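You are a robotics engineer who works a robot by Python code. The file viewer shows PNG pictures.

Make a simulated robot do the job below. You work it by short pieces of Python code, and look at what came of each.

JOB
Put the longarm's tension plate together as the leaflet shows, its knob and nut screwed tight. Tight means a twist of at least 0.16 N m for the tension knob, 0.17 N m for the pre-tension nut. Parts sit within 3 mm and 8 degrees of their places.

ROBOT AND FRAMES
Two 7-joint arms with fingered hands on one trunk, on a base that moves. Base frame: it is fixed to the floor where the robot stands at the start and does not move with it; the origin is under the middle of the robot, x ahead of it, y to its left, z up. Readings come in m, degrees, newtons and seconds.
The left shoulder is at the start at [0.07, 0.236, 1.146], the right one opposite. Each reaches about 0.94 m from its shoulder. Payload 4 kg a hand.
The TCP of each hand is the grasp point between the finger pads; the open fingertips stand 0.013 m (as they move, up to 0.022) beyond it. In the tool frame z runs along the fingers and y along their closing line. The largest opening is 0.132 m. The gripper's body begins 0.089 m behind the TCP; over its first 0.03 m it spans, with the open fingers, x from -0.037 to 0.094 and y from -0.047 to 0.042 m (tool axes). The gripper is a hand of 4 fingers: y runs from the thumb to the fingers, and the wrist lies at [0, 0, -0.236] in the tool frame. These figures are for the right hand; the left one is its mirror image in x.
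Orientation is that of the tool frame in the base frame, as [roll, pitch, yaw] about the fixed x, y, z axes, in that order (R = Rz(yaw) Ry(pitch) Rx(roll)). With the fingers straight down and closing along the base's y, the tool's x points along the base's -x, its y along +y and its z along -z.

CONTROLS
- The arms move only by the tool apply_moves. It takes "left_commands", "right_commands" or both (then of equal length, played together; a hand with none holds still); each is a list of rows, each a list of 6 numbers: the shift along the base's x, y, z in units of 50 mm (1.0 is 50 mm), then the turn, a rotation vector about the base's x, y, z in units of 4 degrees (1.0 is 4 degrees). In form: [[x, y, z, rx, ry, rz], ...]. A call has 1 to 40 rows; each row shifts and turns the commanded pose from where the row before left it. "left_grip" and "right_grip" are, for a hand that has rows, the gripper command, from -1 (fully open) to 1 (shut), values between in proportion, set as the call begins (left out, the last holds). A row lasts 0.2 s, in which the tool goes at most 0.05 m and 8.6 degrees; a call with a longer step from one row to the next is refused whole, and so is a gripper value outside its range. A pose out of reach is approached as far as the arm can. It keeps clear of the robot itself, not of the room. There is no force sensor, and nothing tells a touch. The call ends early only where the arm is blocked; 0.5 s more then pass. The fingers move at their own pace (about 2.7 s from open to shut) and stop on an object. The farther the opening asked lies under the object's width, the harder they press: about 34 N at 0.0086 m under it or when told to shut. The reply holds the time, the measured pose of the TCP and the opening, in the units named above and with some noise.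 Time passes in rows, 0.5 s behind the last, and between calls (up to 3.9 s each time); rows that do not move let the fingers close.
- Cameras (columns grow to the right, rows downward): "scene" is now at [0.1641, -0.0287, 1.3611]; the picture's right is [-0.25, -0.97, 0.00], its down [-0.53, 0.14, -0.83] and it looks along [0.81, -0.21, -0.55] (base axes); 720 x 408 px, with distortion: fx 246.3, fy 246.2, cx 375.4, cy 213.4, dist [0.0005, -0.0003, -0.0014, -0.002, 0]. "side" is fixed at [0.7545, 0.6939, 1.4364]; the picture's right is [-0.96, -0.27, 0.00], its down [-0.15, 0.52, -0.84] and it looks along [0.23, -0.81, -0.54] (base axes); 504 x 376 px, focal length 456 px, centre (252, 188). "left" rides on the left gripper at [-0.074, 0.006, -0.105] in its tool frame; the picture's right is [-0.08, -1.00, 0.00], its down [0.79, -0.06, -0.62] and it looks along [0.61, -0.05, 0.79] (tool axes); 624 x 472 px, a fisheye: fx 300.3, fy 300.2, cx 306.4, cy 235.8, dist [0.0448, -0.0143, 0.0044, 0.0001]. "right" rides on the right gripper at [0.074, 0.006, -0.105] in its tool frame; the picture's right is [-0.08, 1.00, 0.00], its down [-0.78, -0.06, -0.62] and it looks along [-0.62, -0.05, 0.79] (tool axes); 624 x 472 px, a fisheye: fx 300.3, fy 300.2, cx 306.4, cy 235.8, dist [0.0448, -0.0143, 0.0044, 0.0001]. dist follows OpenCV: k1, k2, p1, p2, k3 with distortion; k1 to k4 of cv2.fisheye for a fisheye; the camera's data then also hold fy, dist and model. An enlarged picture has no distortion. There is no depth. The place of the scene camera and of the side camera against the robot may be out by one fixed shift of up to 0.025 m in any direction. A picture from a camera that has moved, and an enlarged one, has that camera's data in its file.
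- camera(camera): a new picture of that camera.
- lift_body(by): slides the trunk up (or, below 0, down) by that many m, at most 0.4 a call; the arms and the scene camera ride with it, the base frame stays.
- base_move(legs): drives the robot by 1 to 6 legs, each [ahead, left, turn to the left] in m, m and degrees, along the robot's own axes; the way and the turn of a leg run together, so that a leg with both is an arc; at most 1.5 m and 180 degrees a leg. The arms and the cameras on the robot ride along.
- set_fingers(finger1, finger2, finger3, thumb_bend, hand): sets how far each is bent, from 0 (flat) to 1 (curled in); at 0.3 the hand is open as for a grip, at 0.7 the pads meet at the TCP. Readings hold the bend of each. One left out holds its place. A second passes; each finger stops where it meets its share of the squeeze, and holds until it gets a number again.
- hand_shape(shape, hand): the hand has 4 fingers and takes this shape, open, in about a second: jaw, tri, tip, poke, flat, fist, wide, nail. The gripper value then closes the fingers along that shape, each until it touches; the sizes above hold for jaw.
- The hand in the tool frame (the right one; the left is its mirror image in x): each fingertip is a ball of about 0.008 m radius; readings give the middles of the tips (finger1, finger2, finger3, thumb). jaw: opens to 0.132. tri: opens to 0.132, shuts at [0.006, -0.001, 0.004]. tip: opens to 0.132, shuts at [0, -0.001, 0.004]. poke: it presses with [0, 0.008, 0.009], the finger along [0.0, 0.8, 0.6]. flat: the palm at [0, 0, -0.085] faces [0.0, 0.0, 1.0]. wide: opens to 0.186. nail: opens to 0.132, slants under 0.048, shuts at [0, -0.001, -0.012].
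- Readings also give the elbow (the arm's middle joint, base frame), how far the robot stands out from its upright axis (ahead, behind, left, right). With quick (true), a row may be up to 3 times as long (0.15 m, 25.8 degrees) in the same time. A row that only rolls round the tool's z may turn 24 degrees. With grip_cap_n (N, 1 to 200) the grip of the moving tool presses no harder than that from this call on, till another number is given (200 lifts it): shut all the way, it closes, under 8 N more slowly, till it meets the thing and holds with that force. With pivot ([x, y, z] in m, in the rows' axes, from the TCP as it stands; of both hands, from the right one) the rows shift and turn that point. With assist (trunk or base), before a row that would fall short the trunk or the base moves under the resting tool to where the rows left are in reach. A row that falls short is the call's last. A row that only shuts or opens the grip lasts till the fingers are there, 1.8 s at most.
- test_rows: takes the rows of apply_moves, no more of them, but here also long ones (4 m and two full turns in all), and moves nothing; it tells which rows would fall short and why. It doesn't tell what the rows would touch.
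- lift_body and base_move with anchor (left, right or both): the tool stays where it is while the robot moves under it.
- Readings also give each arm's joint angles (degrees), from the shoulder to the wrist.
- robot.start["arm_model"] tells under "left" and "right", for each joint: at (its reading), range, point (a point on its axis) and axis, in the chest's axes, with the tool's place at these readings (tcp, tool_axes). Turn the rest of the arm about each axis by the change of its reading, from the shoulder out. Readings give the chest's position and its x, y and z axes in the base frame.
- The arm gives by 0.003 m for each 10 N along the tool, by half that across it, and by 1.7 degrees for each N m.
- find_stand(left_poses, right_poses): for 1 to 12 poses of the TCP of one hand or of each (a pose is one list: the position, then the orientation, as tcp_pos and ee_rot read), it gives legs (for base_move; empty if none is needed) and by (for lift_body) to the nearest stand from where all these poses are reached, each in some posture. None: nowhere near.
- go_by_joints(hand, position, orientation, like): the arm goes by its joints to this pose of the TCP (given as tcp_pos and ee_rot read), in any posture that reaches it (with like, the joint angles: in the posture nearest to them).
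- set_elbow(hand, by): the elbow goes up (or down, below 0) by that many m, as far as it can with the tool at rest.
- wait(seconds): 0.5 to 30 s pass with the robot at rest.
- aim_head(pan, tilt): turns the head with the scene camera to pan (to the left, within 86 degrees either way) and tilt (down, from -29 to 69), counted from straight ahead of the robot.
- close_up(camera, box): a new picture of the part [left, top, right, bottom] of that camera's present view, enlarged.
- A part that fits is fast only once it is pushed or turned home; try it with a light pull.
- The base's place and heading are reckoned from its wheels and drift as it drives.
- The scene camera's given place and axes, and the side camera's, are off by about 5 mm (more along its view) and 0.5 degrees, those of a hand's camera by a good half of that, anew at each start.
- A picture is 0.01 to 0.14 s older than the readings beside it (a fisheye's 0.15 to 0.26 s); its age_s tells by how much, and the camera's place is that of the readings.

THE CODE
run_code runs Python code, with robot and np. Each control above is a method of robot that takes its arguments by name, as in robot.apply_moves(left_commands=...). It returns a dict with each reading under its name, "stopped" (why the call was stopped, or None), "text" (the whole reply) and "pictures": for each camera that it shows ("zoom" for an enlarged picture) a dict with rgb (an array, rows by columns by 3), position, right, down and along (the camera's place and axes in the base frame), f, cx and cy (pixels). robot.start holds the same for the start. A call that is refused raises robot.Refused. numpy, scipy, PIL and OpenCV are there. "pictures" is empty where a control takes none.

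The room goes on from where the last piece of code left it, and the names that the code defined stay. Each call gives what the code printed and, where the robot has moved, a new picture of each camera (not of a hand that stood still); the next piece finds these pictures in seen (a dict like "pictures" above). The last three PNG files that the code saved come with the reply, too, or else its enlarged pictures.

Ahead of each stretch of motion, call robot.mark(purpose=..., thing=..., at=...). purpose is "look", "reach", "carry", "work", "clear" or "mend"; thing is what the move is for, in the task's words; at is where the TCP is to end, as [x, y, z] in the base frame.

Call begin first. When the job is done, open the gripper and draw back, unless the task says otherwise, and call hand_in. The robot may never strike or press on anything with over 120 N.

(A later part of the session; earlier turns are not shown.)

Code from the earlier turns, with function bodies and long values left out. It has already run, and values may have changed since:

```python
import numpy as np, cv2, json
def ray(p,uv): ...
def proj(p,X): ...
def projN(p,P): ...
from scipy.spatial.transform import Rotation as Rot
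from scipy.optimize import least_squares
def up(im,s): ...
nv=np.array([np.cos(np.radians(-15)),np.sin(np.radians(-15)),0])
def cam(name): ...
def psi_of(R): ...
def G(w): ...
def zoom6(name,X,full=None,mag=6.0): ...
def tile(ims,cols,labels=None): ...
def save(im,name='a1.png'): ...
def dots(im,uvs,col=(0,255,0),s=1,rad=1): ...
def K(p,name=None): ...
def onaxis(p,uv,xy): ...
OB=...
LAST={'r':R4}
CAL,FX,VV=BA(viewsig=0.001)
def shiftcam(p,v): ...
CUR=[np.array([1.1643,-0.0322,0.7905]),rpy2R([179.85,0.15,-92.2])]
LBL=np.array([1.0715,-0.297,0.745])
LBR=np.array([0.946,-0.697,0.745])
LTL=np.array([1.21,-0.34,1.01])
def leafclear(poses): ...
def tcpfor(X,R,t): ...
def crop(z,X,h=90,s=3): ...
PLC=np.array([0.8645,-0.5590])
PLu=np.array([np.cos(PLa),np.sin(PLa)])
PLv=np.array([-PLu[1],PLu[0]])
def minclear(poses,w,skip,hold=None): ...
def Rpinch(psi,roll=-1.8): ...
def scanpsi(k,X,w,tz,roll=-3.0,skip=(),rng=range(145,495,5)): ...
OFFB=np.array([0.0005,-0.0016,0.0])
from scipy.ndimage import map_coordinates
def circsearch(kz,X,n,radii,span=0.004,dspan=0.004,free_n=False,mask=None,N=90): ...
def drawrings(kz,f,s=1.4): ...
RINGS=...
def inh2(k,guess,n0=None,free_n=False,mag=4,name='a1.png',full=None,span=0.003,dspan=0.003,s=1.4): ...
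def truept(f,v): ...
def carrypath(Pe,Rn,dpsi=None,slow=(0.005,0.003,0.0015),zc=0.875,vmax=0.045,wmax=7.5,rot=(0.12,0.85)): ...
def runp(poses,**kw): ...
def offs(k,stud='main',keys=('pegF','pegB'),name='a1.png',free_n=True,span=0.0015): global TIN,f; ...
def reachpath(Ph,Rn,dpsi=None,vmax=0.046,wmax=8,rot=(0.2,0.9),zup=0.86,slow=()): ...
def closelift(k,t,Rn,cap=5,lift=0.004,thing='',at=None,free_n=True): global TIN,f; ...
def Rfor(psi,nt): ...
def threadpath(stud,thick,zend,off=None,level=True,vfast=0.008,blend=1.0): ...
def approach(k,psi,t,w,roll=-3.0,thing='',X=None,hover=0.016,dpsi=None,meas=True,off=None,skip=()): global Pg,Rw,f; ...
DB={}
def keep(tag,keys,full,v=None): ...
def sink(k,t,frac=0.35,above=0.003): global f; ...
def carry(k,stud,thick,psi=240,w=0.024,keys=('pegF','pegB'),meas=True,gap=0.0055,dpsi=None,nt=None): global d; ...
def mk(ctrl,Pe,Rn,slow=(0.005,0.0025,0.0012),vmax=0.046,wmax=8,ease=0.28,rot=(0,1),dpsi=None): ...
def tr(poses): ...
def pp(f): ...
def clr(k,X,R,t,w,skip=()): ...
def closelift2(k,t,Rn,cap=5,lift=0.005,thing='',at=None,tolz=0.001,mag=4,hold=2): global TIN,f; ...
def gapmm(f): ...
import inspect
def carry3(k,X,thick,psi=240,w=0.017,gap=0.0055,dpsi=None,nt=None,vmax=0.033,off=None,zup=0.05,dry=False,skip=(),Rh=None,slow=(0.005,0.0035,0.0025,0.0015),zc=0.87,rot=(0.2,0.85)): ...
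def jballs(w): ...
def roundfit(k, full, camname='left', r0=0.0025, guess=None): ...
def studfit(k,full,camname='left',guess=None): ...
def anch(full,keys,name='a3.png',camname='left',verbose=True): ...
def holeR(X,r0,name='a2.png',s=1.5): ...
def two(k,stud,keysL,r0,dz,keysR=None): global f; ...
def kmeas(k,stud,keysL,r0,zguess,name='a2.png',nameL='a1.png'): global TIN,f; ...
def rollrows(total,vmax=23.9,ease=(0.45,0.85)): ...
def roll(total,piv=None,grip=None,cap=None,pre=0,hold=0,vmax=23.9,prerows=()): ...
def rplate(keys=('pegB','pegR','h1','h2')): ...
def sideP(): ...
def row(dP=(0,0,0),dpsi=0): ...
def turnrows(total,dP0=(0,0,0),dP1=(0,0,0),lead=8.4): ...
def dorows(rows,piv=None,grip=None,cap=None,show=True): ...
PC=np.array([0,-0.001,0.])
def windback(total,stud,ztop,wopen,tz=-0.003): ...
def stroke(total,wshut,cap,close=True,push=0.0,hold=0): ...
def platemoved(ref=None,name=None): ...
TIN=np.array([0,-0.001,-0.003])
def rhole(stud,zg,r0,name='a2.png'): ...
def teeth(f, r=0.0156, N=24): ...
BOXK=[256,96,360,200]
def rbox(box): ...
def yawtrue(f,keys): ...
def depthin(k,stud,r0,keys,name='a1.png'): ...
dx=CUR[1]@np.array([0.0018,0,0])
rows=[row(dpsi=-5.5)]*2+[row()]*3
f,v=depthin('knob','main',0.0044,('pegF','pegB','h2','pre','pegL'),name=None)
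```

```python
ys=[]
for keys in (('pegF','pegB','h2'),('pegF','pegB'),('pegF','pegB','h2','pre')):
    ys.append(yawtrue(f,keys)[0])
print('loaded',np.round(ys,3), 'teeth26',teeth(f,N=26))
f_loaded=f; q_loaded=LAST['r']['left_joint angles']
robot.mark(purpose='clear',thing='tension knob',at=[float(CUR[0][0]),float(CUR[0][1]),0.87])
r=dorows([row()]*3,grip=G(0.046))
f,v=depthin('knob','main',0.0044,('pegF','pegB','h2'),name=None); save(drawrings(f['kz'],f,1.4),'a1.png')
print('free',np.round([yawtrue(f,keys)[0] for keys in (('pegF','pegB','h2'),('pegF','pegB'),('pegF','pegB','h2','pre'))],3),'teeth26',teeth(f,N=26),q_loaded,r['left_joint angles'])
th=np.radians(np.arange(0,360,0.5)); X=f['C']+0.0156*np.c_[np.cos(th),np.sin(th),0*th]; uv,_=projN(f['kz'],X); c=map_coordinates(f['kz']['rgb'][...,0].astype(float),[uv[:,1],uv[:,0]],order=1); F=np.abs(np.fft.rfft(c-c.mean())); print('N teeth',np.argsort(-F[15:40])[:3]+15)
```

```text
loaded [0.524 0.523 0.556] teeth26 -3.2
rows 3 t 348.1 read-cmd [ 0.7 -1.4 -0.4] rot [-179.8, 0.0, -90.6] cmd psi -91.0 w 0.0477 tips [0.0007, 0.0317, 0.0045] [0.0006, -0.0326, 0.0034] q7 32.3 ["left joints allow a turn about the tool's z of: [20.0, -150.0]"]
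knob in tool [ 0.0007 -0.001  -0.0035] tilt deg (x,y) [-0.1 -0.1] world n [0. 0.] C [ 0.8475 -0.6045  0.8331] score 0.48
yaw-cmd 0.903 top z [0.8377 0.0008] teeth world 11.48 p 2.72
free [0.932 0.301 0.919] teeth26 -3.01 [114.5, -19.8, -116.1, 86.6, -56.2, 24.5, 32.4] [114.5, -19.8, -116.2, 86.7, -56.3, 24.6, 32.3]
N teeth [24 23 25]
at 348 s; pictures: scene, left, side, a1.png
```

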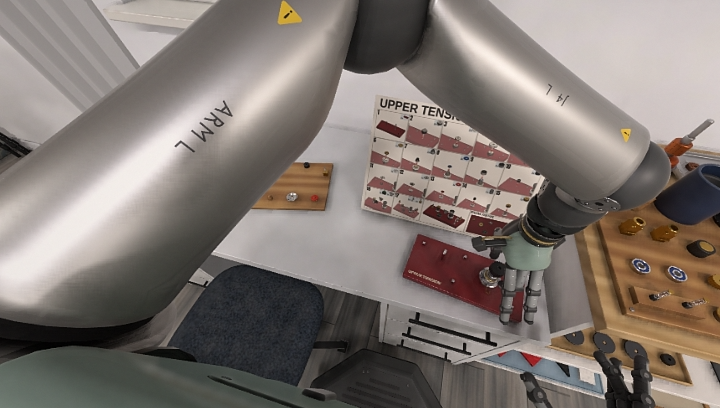

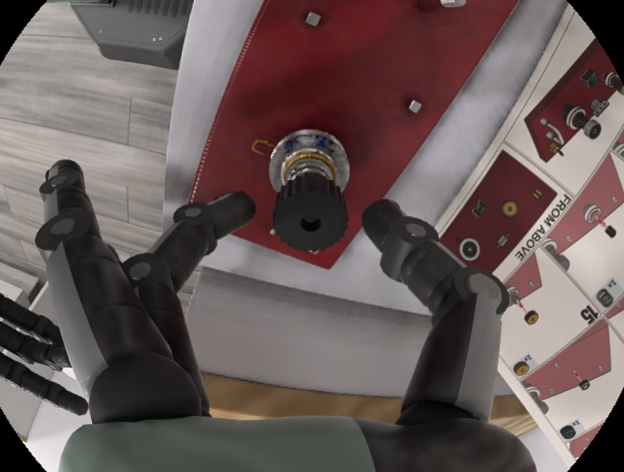

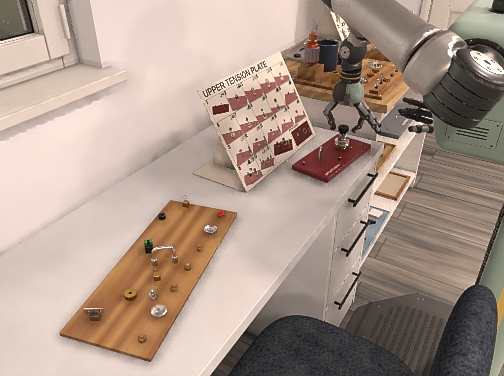

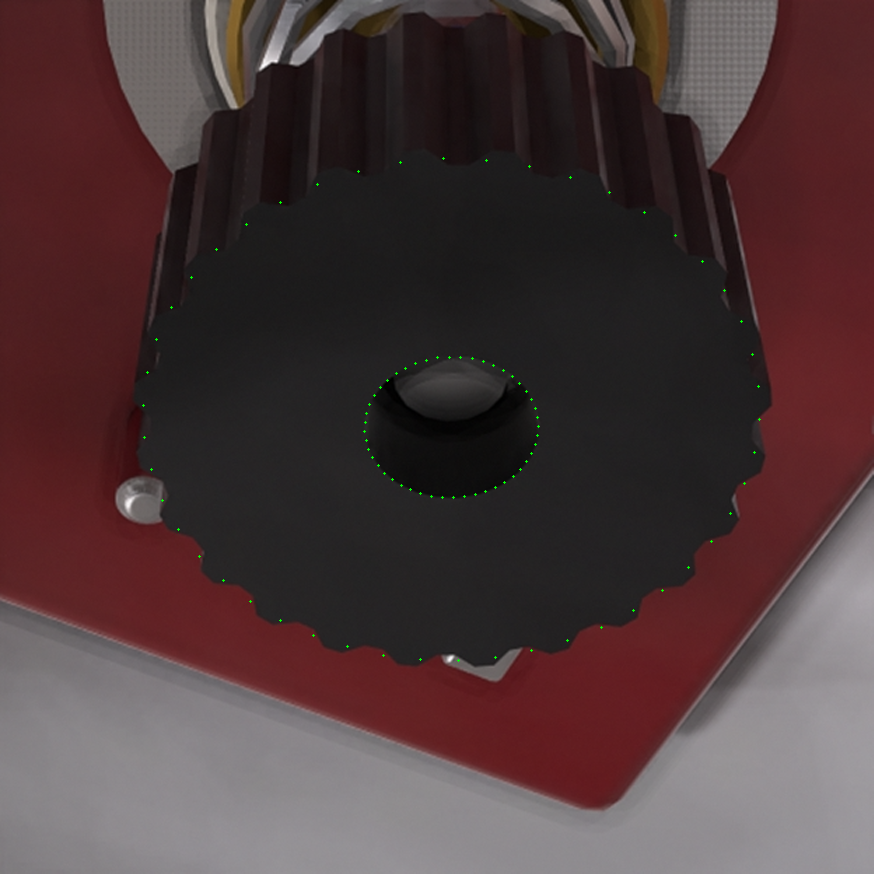

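```python
def relpose(A,B,show=None):
    ga=cv2.cvtColor(A['rgb'],cv2.COLOR_RGB2GRAY); gb=cv2.cvtColor(B['rgb'],cv2.COLOR_RGB2GRAY)
    cl=cv2.createCLAHE(2.0,(4,4)); ga=cl.apply(ga); gb=cl.apply(gb)
    p0=cv2.goodFeaturesToTrack(ga,900,0.005,5); p1,st,er=cv2.calcOpticalFlowPyrLK(ga,gb,p0,None,winSize=(13,13),maxLevel=2)
    pb,st2,_=cv2.calcOpticalFlowPyrLK(gb,ga,p1,None,winSize=(13,13),maxLevel=2); ok=(st[:,0]==1)&(np.linalg.norm(pb-p0,axis=2)[:,0]<0.15)
    p0=p0[ok,0]+0.5; p1=p1[ok,0]+0.5; kA=K(A)
    e1=LBR-LBL; e2=LTL-LBL; nl=np.cross(e1,e2); nl/=np.linalg.norm(nl); Xs=[];U1=[];U0=[];kind=[]
    for a,b in zip(p0,p1):
        if np.hypot(a[0]-306,a[1]-236)>310: continue
        o,d=ray(kA,a); X=None
        Y=o+d*((0.7615-o[2])/d[2]); u=(Y[:2]-PLC)@PLu; v=(Y[:2]-PLC)@PLv
        t=((LBL-o)@nl)/(d@nl); Z=o+t*d; s1=(Z-LBL)@e1/(e1@e1); s2=(Z-LBL)@e2/(e2@e2)
        if d[2]<0 and abs(u)<0.068 and abs(v)<0.137: X=Y; k=0
        elif t>0 and -0.02<s1<1.02 and 0<s2<1: X=Z; k=1
        elif d[2]<0 and (o+d*((0.60-o[2])/d[2]))@nv<0.85 and (o+d*((0.74-o[2])/d[2]))@nv<0.86: X=o+d*(-o[2]/d[2]); k=2
        if X is not None and np.linalg.norm(a-b)>0.25: Xs.append(X);U1.append(b);U0.append(a);kind.append(k)
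    Xs=np.array(Xs);U1=np.array(U1)
    def res(v): return (projN(shiftcam(kA,v),Xs)[0]-U1).ravel()
    s=least_squares(res,np.zeros(6),x_scale=1e-3,loss='soft_l1',f_scale=0.2); s=least_squares(res,s.x,x_scale=1e-3,loss='cauchy',f_scale=0.15); e=np.linalg.norm(res(s.x).reshape(-1,2),axis=1)
    if show:
        im=up(A['rgb'],2)
        for a,ee in zip(U0,e): dots(im,[a],s=2,col=(0,255,0) if ee<0.3 else (255,0,0),rad=3)
        save(im,show)
    print('n',np.bincount(np.array(kind)[e<0.3]),len(e),'shift mm',(s.x[:3]*1e3).round(2),'rot deg',np.degrees(s.x[3:]).round(3)); return s.x
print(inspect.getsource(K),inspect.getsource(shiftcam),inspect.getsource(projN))
x=relpose(f_loaded['full'],f['full'],'a1.png'); x=relpose(f['full'],f_loaded['full'])
```

```text
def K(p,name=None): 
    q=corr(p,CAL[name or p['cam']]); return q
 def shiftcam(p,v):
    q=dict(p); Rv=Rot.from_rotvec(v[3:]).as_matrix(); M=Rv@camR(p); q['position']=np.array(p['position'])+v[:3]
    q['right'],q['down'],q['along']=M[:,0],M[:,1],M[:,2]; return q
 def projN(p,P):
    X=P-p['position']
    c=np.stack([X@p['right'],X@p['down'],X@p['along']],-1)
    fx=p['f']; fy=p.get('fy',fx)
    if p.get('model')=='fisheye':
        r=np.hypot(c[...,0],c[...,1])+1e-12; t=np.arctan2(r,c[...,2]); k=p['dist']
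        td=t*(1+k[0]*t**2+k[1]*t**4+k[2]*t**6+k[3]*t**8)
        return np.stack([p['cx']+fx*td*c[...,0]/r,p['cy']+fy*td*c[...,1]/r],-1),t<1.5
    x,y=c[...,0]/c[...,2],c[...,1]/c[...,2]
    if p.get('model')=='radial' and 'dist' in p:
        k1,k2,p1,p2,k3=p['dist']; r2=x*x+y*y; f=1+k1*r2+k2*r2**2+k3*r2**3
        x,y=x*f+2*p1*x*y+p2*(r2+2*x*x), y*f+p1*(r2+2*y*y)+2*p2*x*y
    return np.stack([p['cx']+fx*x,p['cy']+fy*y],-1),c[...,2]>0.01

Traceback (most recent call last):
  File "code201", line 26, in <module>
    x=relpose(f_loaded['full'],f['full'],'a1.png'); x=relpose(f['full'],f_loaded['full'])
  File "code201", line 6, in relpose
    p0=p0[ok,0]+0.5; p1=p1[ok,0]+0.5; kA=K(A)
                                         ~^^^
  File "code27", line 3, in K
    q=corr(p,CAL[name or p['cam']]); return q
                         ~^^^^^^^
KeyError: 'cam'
at 348 s; pictures: none, as the robot has not moved
```

```python
f_loaded['full']['cam']='left'; f['full']['cam']='left'
x=relpose(f_loaded['full'],f['full'],'a1.png'); x=relpose(f['full'],f_loaded['full'])
```

```text
n [ 12 148  22] 286 shift mm [-0.02  2.86  0.33] rot deg [ 0.27  -0.066 -0.209]
n [ 14 161  25] 302 shift mm [ 0.   -2.83 -0.37] rot deg [-0.279  0.057  0.204]
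at 348 s; pictures: a1.png
```

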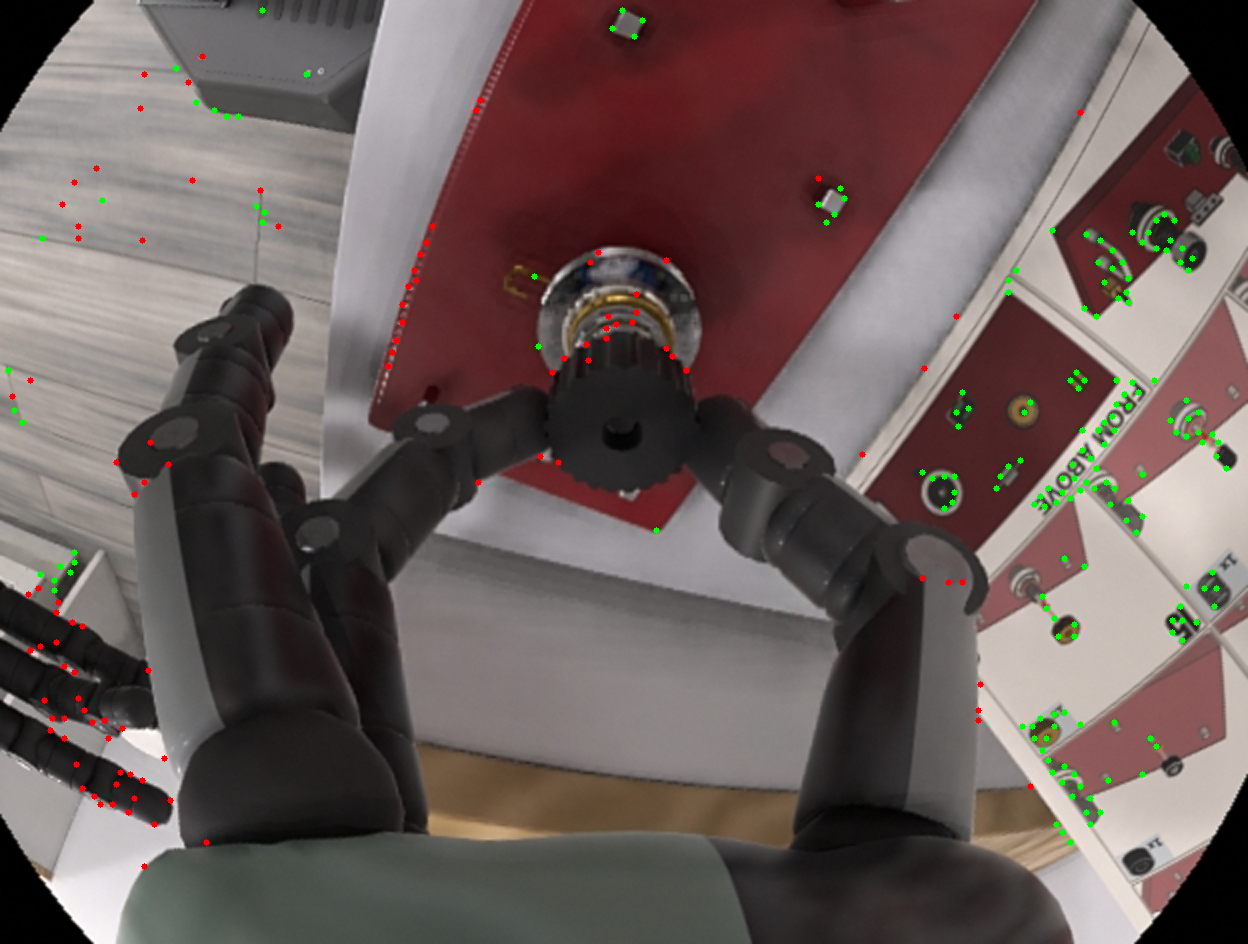

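```python
def feats(A,v=None):
    ga=cv2.createCLAHE(2.0,(4,4)).apply(cv2.cvtColor(A['rgb'],cv2.COLOR_RGB2GRAY)); A['cam']='left'; kA=K(A)
    p0=cv2.goodFeaturesToTrack(ga,900,0.005,5)[:,0]+0.5
    e1=LBR-LBL; e2=LTL-LBL; nl=np.cross(e1,e2); nl/=np.linalg.norm(nl); Xs=[];U0=[]
    for a in p0:
        if np.hypot(a[0]-306,a[1]-236)>305: continue
        o,d=ray(kA,a); X=None
        Y=o+d*((0.7615-o[2])/d[2]); u=(Y[:2]-PLC)@PLu; vv=(Y[:2]-PLC)@PLv
        t=((LBL-o)@nl)/(d@nl); Z=o+t*d; s1=(Z-LBL)@e1/(e1@e1); s2=(Z-LBL)@e2/(e2@e2)
        if d[2]<0 and abs(u)<0.068 and abs(vv)<0.137: X=Y
        elif t>0 and -0.02<s1<1.02 and 0<s2<1: X=Z
        elif d[2]<0 and (o+d*((0.60-o[2])/d[2]))@nv<0.85 and (o+d*((0.74-o[2])/d[2]))@nv<0.86: X=o+d*(-o[2]/d[2])
        if X is not None: Xs.append(X);U0.append(a)
    return dict(g=ga,k=kA,X=np.array(Xs),U=np.array(U0),cur=(CUR[0].copy(),CUR[1].copy()))
def deflect(ref,B):
    # camera pose now, against where the commanded motion since ref would have put it
    gb=cv2.createCLAHE(2.0,(4,4)).apply(cv2.cvtColor(B['rgb'],cv2.COLOR_RGB2GRAY)); P0,R0_=ref['cur']; dR=CUR[1]@R0_.T
    o=np.array(ref['k']['position']); kc=shiftcam(ref['k'],np.r_[CUR[0]+dR@(o-P0)-o,Rot.from_matrix(dR).as_rotvec()])
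    pr=projN(kc,ref['X'])[0]; Xs=[];U=[]
    for X,u0,u1 in zip(ref['X'],ref['U'],pr):
        if not(12<u1[0]<612 and 12<u1[1]<460 and 12<u0[0]<612 and 12<u0[1]<460): continue
        o_,d=ray(ref['k'],u0); dist=np.linalg.norm(X-o_); J=[]
        for du in ((3,0),(0,3)):
            _,d2=ray(ref['k'],u0+du); J.append((projN(kc,(o_+d2*dist)[None])[0][0]-u1)/3)
        Ji=np.linalg.inv(np.array(J).T); yy,xx=np.mgrid[-6:7,-6:7]; m=np.stack([xx,yy],-1)@Ji.T+u0-0.5
        T=cv2.remap(ref['g'],m[...,0].astype(np.float32),m[...,1].astype(np.float32),cv2.INTER_CUBIC)
        c=np.round(u1-0.5).astype(int); W=cv2.getRectSubPix(gb,(35,35),(float(c[0]),float(c[1]))); s=cv2.matchTemplate(W,T,cv2.TM_CCOEFF_NORMED); i,j=np.unravel_index(s.argmax(),s.shape)
        if s.max()<0.85 or not(0<i<22 and 0<j<22): continue
        dj=0.5*(s[i,j-1]-s[i,j+1])/(s[i,j-1]-2*s[i,j]+s[i,j+1]); di=0.5*(s[i-1,j]-s[i+1,j])/(s[i-1,j]-2*s[i,j]+s[i+1,j])
        Xs.append(X); U.append(c+0.5+[j+dj-11,i+di-11])
    Xs=np.array(Xs);U=np.array(U); res=lambda v:(projN(shiftcam(kc,v),Xs)[0]-U).ravel()
    s=least_squares(res,np.zeros(6),x_scale=1e-3,loss='soft_l1',f_scale=0.2); s=least_squares(res,s.x,x_scale=1e-3,loss='cauchy',f_scale=0.2); e=np.linalg.norm(res(s.x).reshape(-1,2),axis=1)
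    dT=s.x[:3]+np.cross(s.x[3:],CUR[0]-kc['position'])
    print('inliers',(e<0.4).sum(),len(e),'TCP give mm (tool)',(CUR[1].T@dT*1e3).round(2),'rot deg',np.degrees(s.x[3:]).round(3),'twist Nm',round(np.degrees(s.x[5])/1.7,3)); return s.x
REF=feats(f['full']); deflect(REF,f_loaded['full']); ffree=f; KA=rbox(BOXK)
robot.mark(purpose='work',thing='tension knob',at=[float(x) for x in CUR[0]])
r=dorows([row()]*2+[row(dpsi=-2.0)]*3+[row()]*2,piv=CUR[1]@PC,grip=G(0.012),cap=34)
f=inh2('knob',TIN,span=0.004,mag=6); x=deflect(REF,f['full']); print('teeth',teeth(ffree),teeth(f),'p',pp(ffree),pp(f)); KB=rbox(BOXK); save(tile([KA['rgb'],KB['rgb']],2),'a2.png'); platemoved()
```

```text
inliers 192 373 TCP give mm (tool) [ 3.34 -0.2   0.08] rot deg [-0.291  0.037  0.222] twist Nm 0.13
rows 7 t 351.1 read-cmd [ 1.  -1.4 -0.6] rot [-179.9, -0.2, -96.4] cmd psi -97.0 w 0.0268 tips [-0.0004, 0.0195, 0.0038] [-0.0001, -0.0216, 0.0029] q7 27.2 ["left joints allow a turn about the tool's z of: [10.0, -160.0]"]
knob in tool [ 0.0017 -0.0007 -0.0027] tilt deg (x,y) [ 0.1 -0.1] world n [0. 0.] C [ 0.8487 -0.6046  0.833 ] score 0.5
inliers 163 351 TCP give mm (tool) [ 0.   -0.5   0.52] rot deg [-0.162 -0.     0.32 ] twist Nm 0.188
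teeth -3.42 1.6 p 2.719944224467609 2.9766573778079417
plate shift px (0.6 mm each) [(0, 0, 0.99), (0, 0, 1.0), (0, 0, 1.0)]
at 351 s; pictures: scene, left, side, a1.png, a2.png
```

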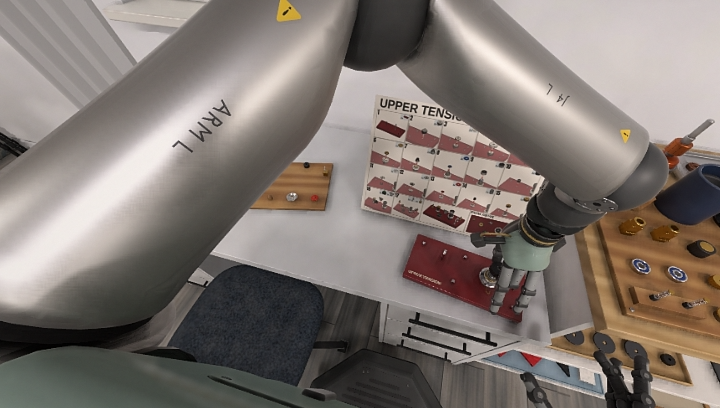

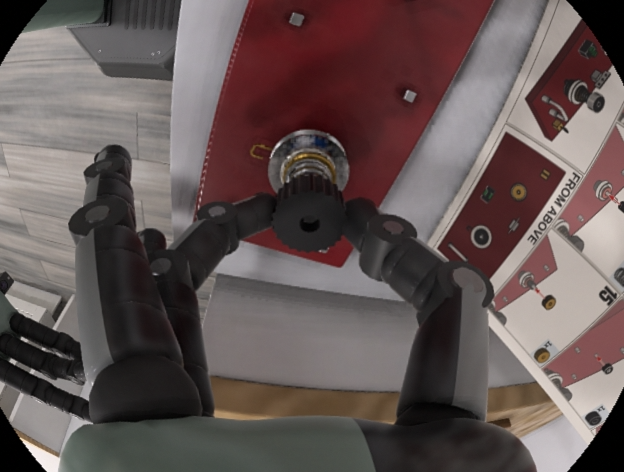

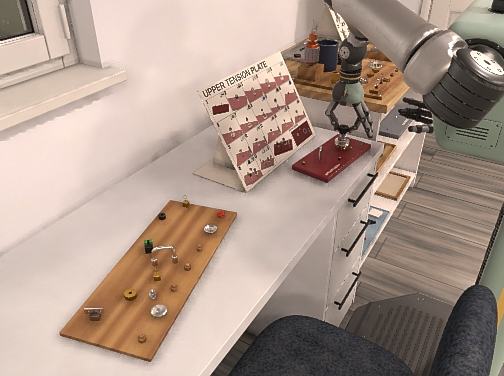

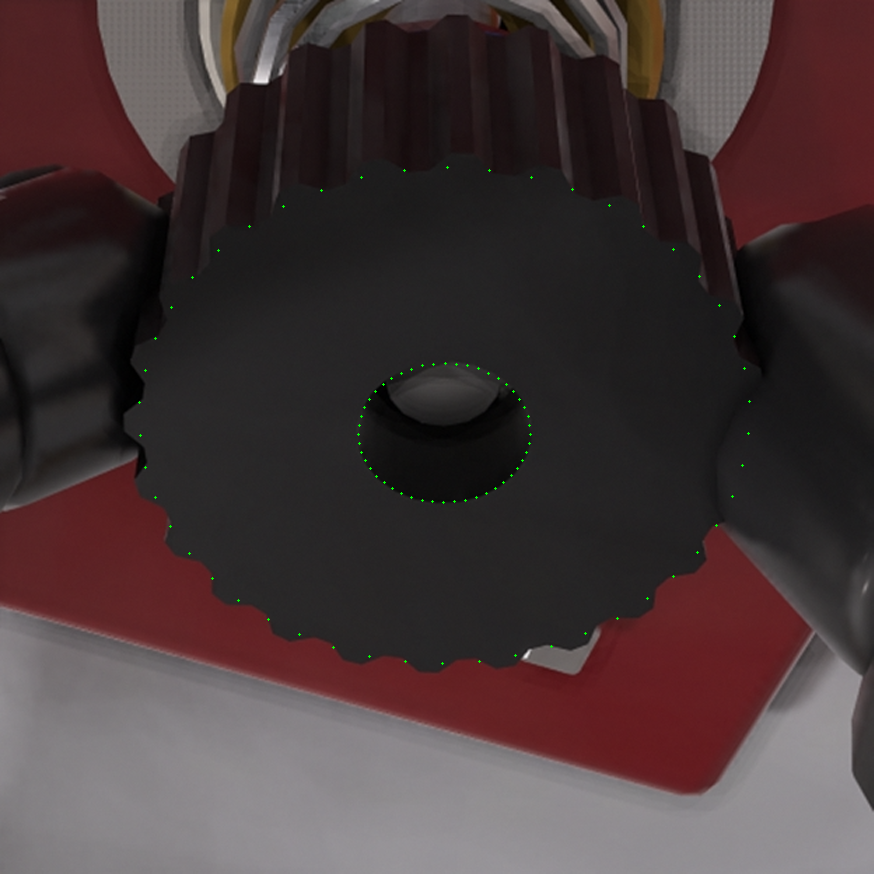

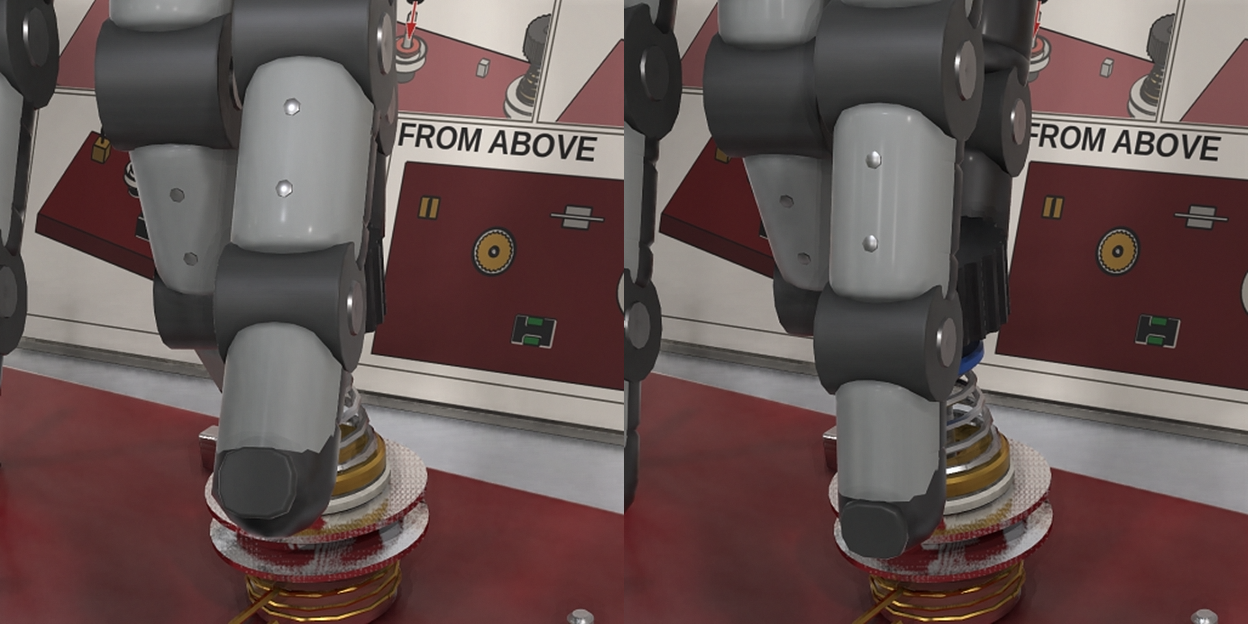

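```python
f6=f
r=dorows([row(dpsi=-3.5)]*2+[row()]*2,piv=CUR[1]@PC)
f=inh2('knob',TIN,span=0.004,mag=6); x=deflect(REF,f['full']); print('teeth',teeth(f6),teeth(f),'p',pp(f6),pp(f)); platemoved()
```

```text
rows 4 t 352.0 read-cmd [ 1.1 -1.6 -0.3] rot [-179.7, 0.2, -103.0] cmd psi -104.0 w 0.0268 tips [-0.0004, 0.0195, 0.0038] [-0.0001, -0.0216, 0.0029] q7 20.3 ["left joints allow a turn about the tool's z of: [10.0, -160.0]"]
knob in tool [ 0.0012 -0.0006 -0.0026] tilt deg (x,y) [-0.1 -0.3] world n [0. 0.] C [ 0.851  -0.6053  0.8325] score 0.55
inliers 132 262 TCP give mm (tool) [ 0.14 -0.78  0.08] rot deg [-0.    -0.079  0.585] twist Nm 0.344
teeth 1.6 -6.55 p 2.9766573778079417 2.5802687894309537
plate shift px (0.6 mm each) [(0, 0, 1.0), (0, 0, 1.0), (0, 0, 1.0)]
at 352 s; pictures: scene, left, side, a1.png
```

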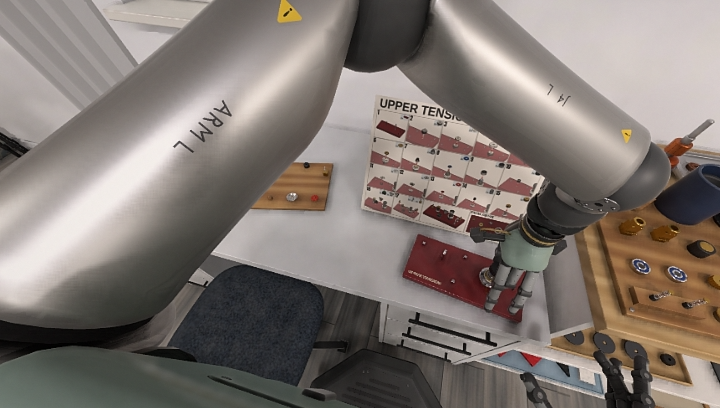

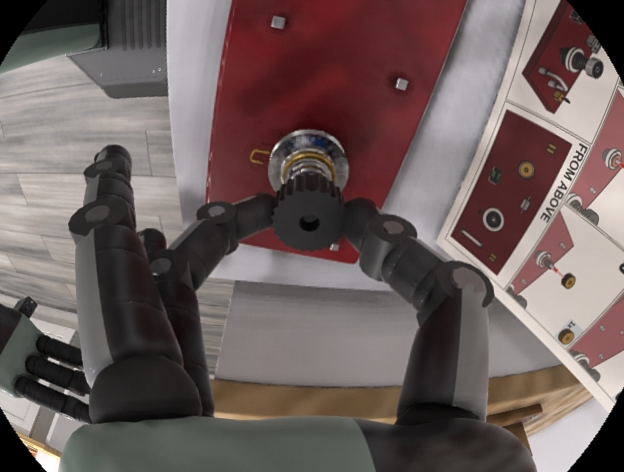

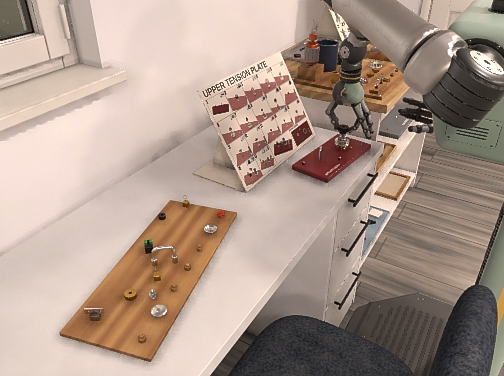

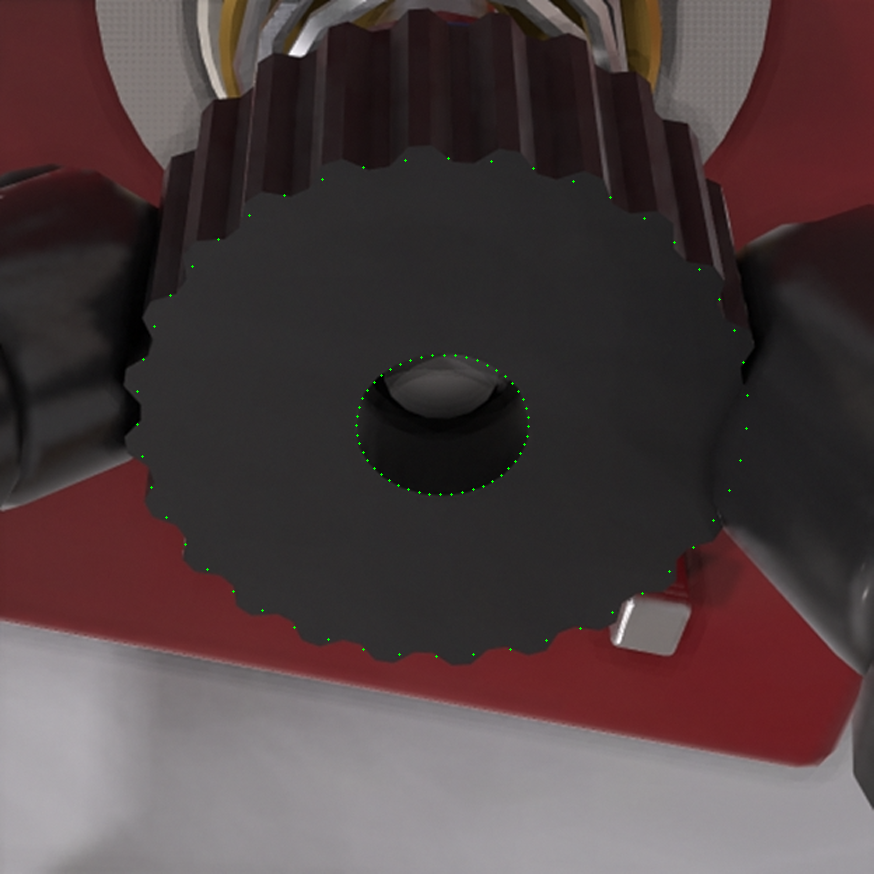

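```python
f_loaded=f
robot.mark(purpose='clear',thing='tension knob',at=[float(CUR[0][0]),float(CUR[0][1]),0.87])
r=dorows([row()]*2,grip=G(0.046))
f=inh2('knob',TIN,span=0.004,mag=6); x=deflect(REF,f['full']); R2=feats(f['full']); x=deflect(R2,f_loaded['full']); print('teeth',teeth(f_loaded),teeth(f))
z=rbox(BOXK); save(up(z['rgb'],1.5),'a2.png')
```

```text
rows 2 t 354.6 read-cmd [ 0.6 -2.4  0.1] rot [-179.7, 0.1, -103.9] cmd psi -104.0 w 0.0461 tips [0.0003, 0.0308, 0.0052] [-0.0001, -0.0334, 0.0046] q7 19.4 ["left joints allow a turn about the tool's z of: [10.0, -160.0]"]
knob in tool [ 0.0009 -0.     -0.002 ] tilt deg (x,y) [-0.2 -0.3] world n [0. 0.] C [ 0.8492 -0.6045  0.8333] score 0.57
inliers 136 242 TCP give mm (tool) [ 0.34 -1.25 -0.72] rot deg [ 0.086 -0.099 -0.182] twist Nm -0.107
inliers 194 383 TCP give mm (tool) [-0.21  0.66  0.69] rot deg [-0.055  0.01   0.75 ] twist Nm 0.441
teeth -6.55 -5.62
at 355 s; pictures: scene, left, side, a1.png, a2.png
```

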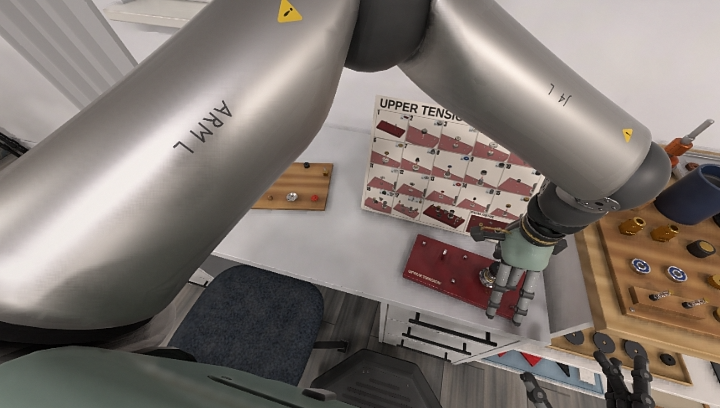

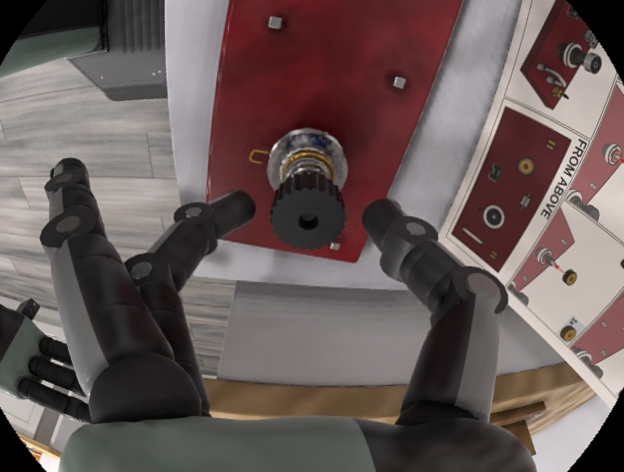

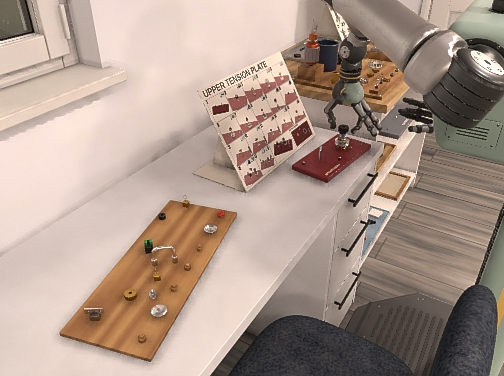

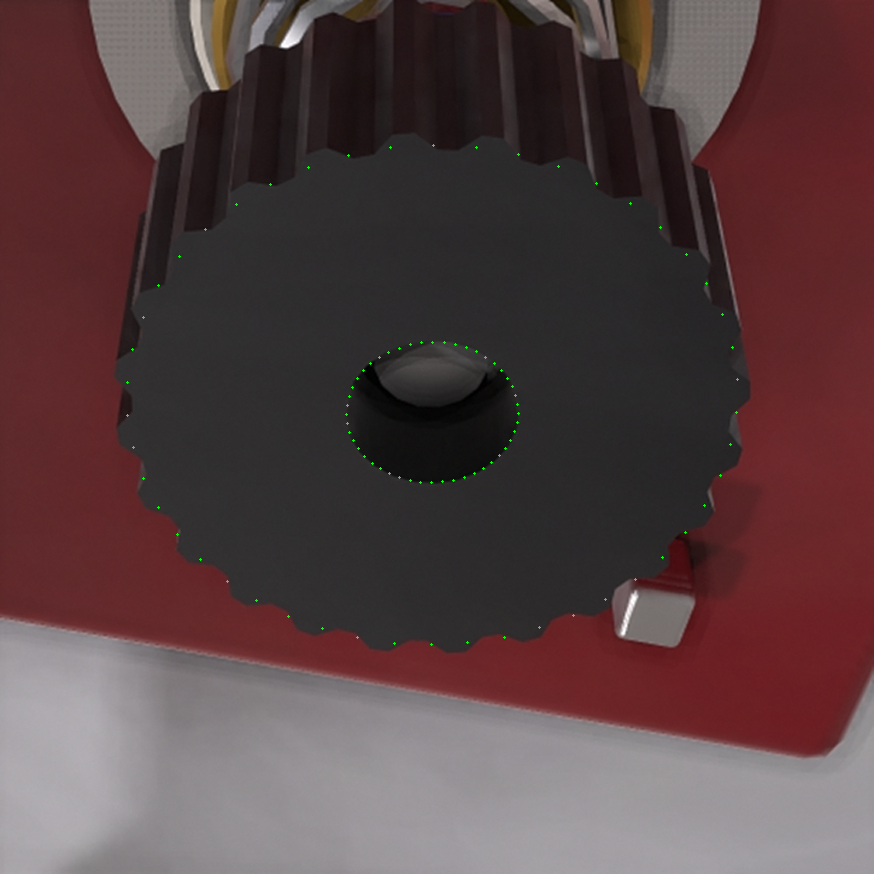

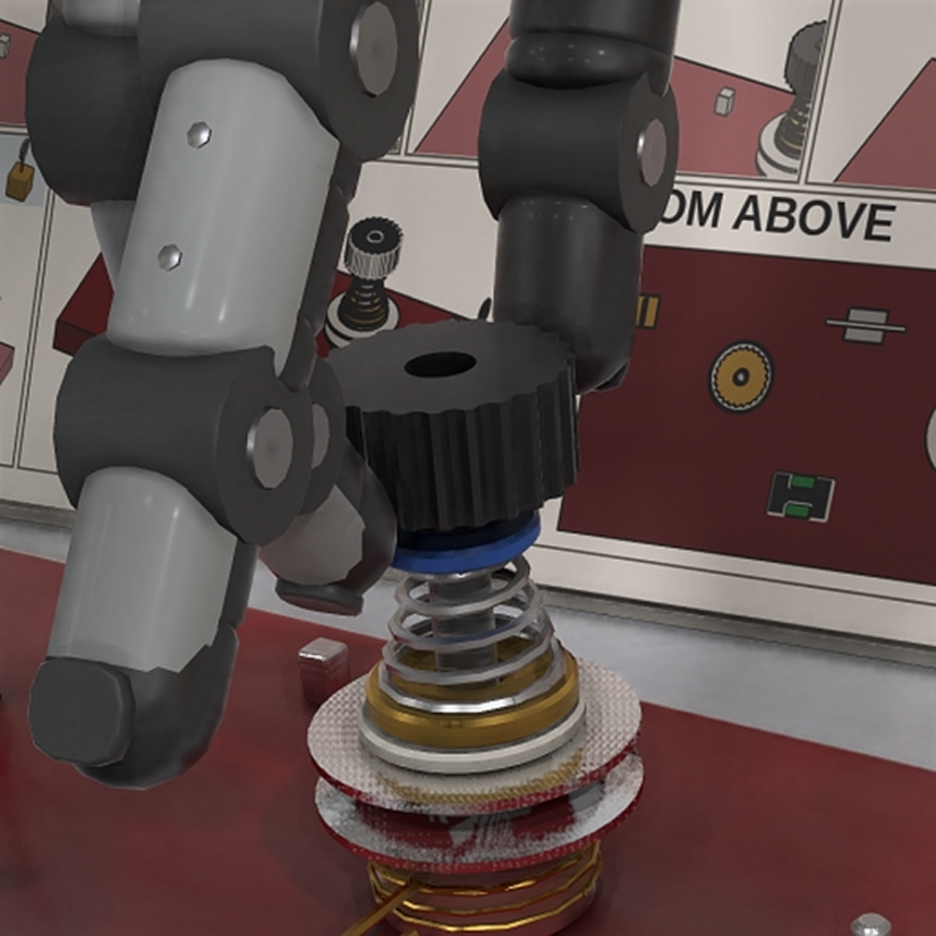

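```python
OB['main']=OB['main']+[(FX['main'][0],FX['main'][1],0.0165,0.835)]
scanpsi('spacer',FX['spacer'],0.028,0.001,roll=0)
z=zoom6('side',FX['spacer'],None,6); z2=zoom6('right',FX['spacer'],None,6); z3=zoom6('scene',FX['spacer'],None,6)
save(tile([crop(z,FX['spacer'],50,4),crop(z2,FX['spacer'],50,4),crop(z3,FX['spacer'],50,4)],3),'a1.png')
print([k for k in DB if k[1] in('spacer','dish','dome')])
print('pre in plate',(FX['pre'][:2]-PLC)@PLu,(FX['pre'][:2]-PLC)@PLv,PLu,PLv)
ims=[up(DB[k]['rgb'],0.8) for k in DB if k[1] in('spacer','dish','dome')]; save(tile(ims,3),'a2.png')
```

```text
spacer 145:20 150:20 155:20 160:15 165:7 190:6 215:6 220:14 225:22 230:30 235:23 240:17 245:13 250:12 255:13 260:18 265:17 270:13 275:12 280:13 285:18 290:17 295:11 300:5 330:2 335:2 365:5 370:11 375:17 380:23 385:29 390:35 395:41 400:46 405:51 410:56 415:59 420:61 425:60 430:58 435:56 440:54 445:52 450:50 455:47 460:44 465:41 470:38 475:34 480:31 485:28 490:26
[('goldhover', 'dome'), ('goldhover', 'dish'), ('goldgrip', 'dome'), ('goldgrip', 'dish'), ('conehover', 'dome'), ('bluehover', 'dish'), ('bluehover', 'spacer'), ('knobhover', 'dome')]
pre in plate 0.01490442489578222 0.06195417944630532 [ 0.9245 -0.3811] [0.3811 0.9245]
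at 355 s; pictures: a1.png, a2.png
```

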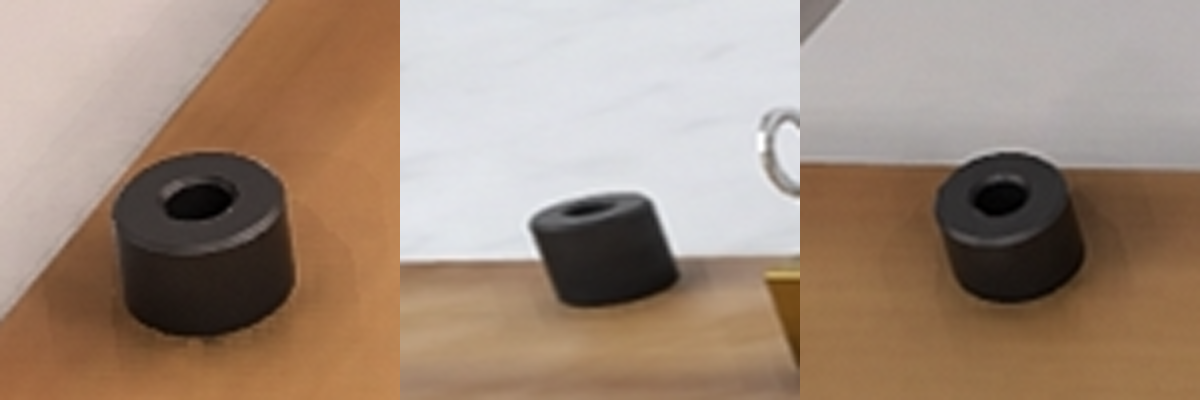

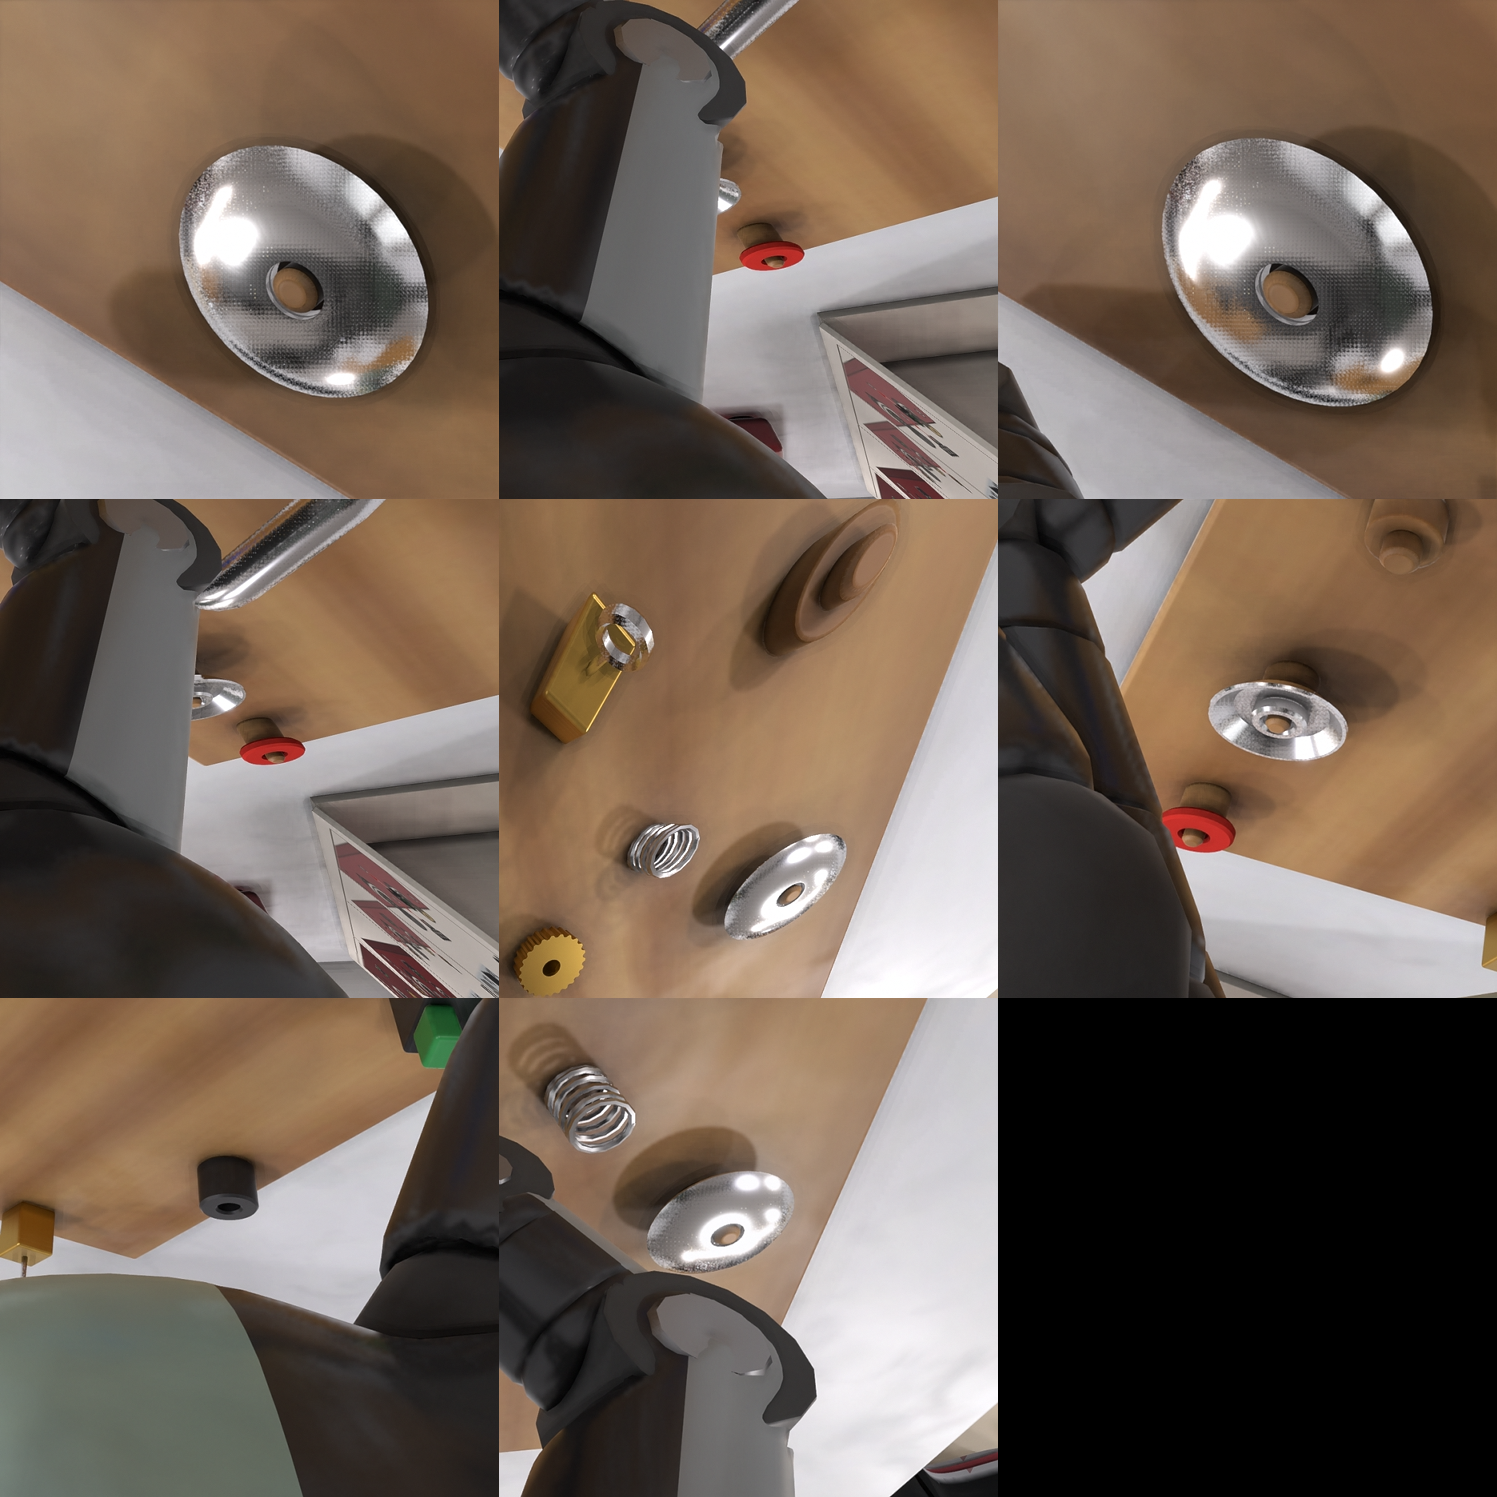

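```python
RINGS['spacer']=[(0.0083,0,1),(0.004,0,0.6),(0.0033,-0.0007,0.6)]
TS=np.array([0,-0.001,0.001]); Rw=Rpinch(230,-2.0); Pg=tcpfor(FX['spacer'],Rw,TS)-OFFB; Ph=Pg+[0,0,0.02]
def reach3(Ph,Rn,dpsi=None,zup=0.875,slow=(0.006,0.003,0.0015),rot=(0.2,0.9),bulge=0.05,zc=0.885):
    P0=CUR[0]; m=0.5*(P0+Ph)-bulge*nv; m[2]=zc
    m2=P0+0.8*(Ph-P0)-bulge*nv*0.8; m2[2]=0.86
    return mk([np.r_[P0[:2],zup],np.r_[P0[:2],zup+0.02],m,m2,np.r_[Ph[:2],0.86],np.r_[Ph[:2],0.84]],Ph,Rn,slow=slow,rot=rot,dpsi=dpsi)
poses=reach3(Ph,Rw,bulge=0.07)
print(len(poses),tr(poses),minclear(poses[2:],0.03,('spacer',)),minclear(poses[:4],0.044,('spacer',)),minclear([(Ph,Rw),(Pg,Rw)],0.03,('spacer','board','desk')),leafclear(poses))
if 'every row' in tr(poses) and minclear(poses[3:],0.03,('spacer',))[0]>0.004:
    robot.mark(purpose='reach',thing='black spacer',at=[float(x) for x in Pg])
    r=runp(poses[:4]); 
    if r: print('hm')
```

```text
22 every row is in reach (0.0208, 'main') (0.0044, 'main') (0.0294, 'sensor') 0.032
rows 3 t 355.7 stopped None P [ 0.8728 -0.5577  0.8699] err mm [ 1.08 -0.49 -2.19] rpy [-179.67    0.09 -103.87] w 0.0461 tips [0.0003, 0.0308, 0.0052] [-0.0001, -0.0334, 0.0046] q [119.3, -10.6, -114.5, 95.5, -57.3, 25.5, 17.8]
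hm
at 356 s; pictures: scene, left, side
```

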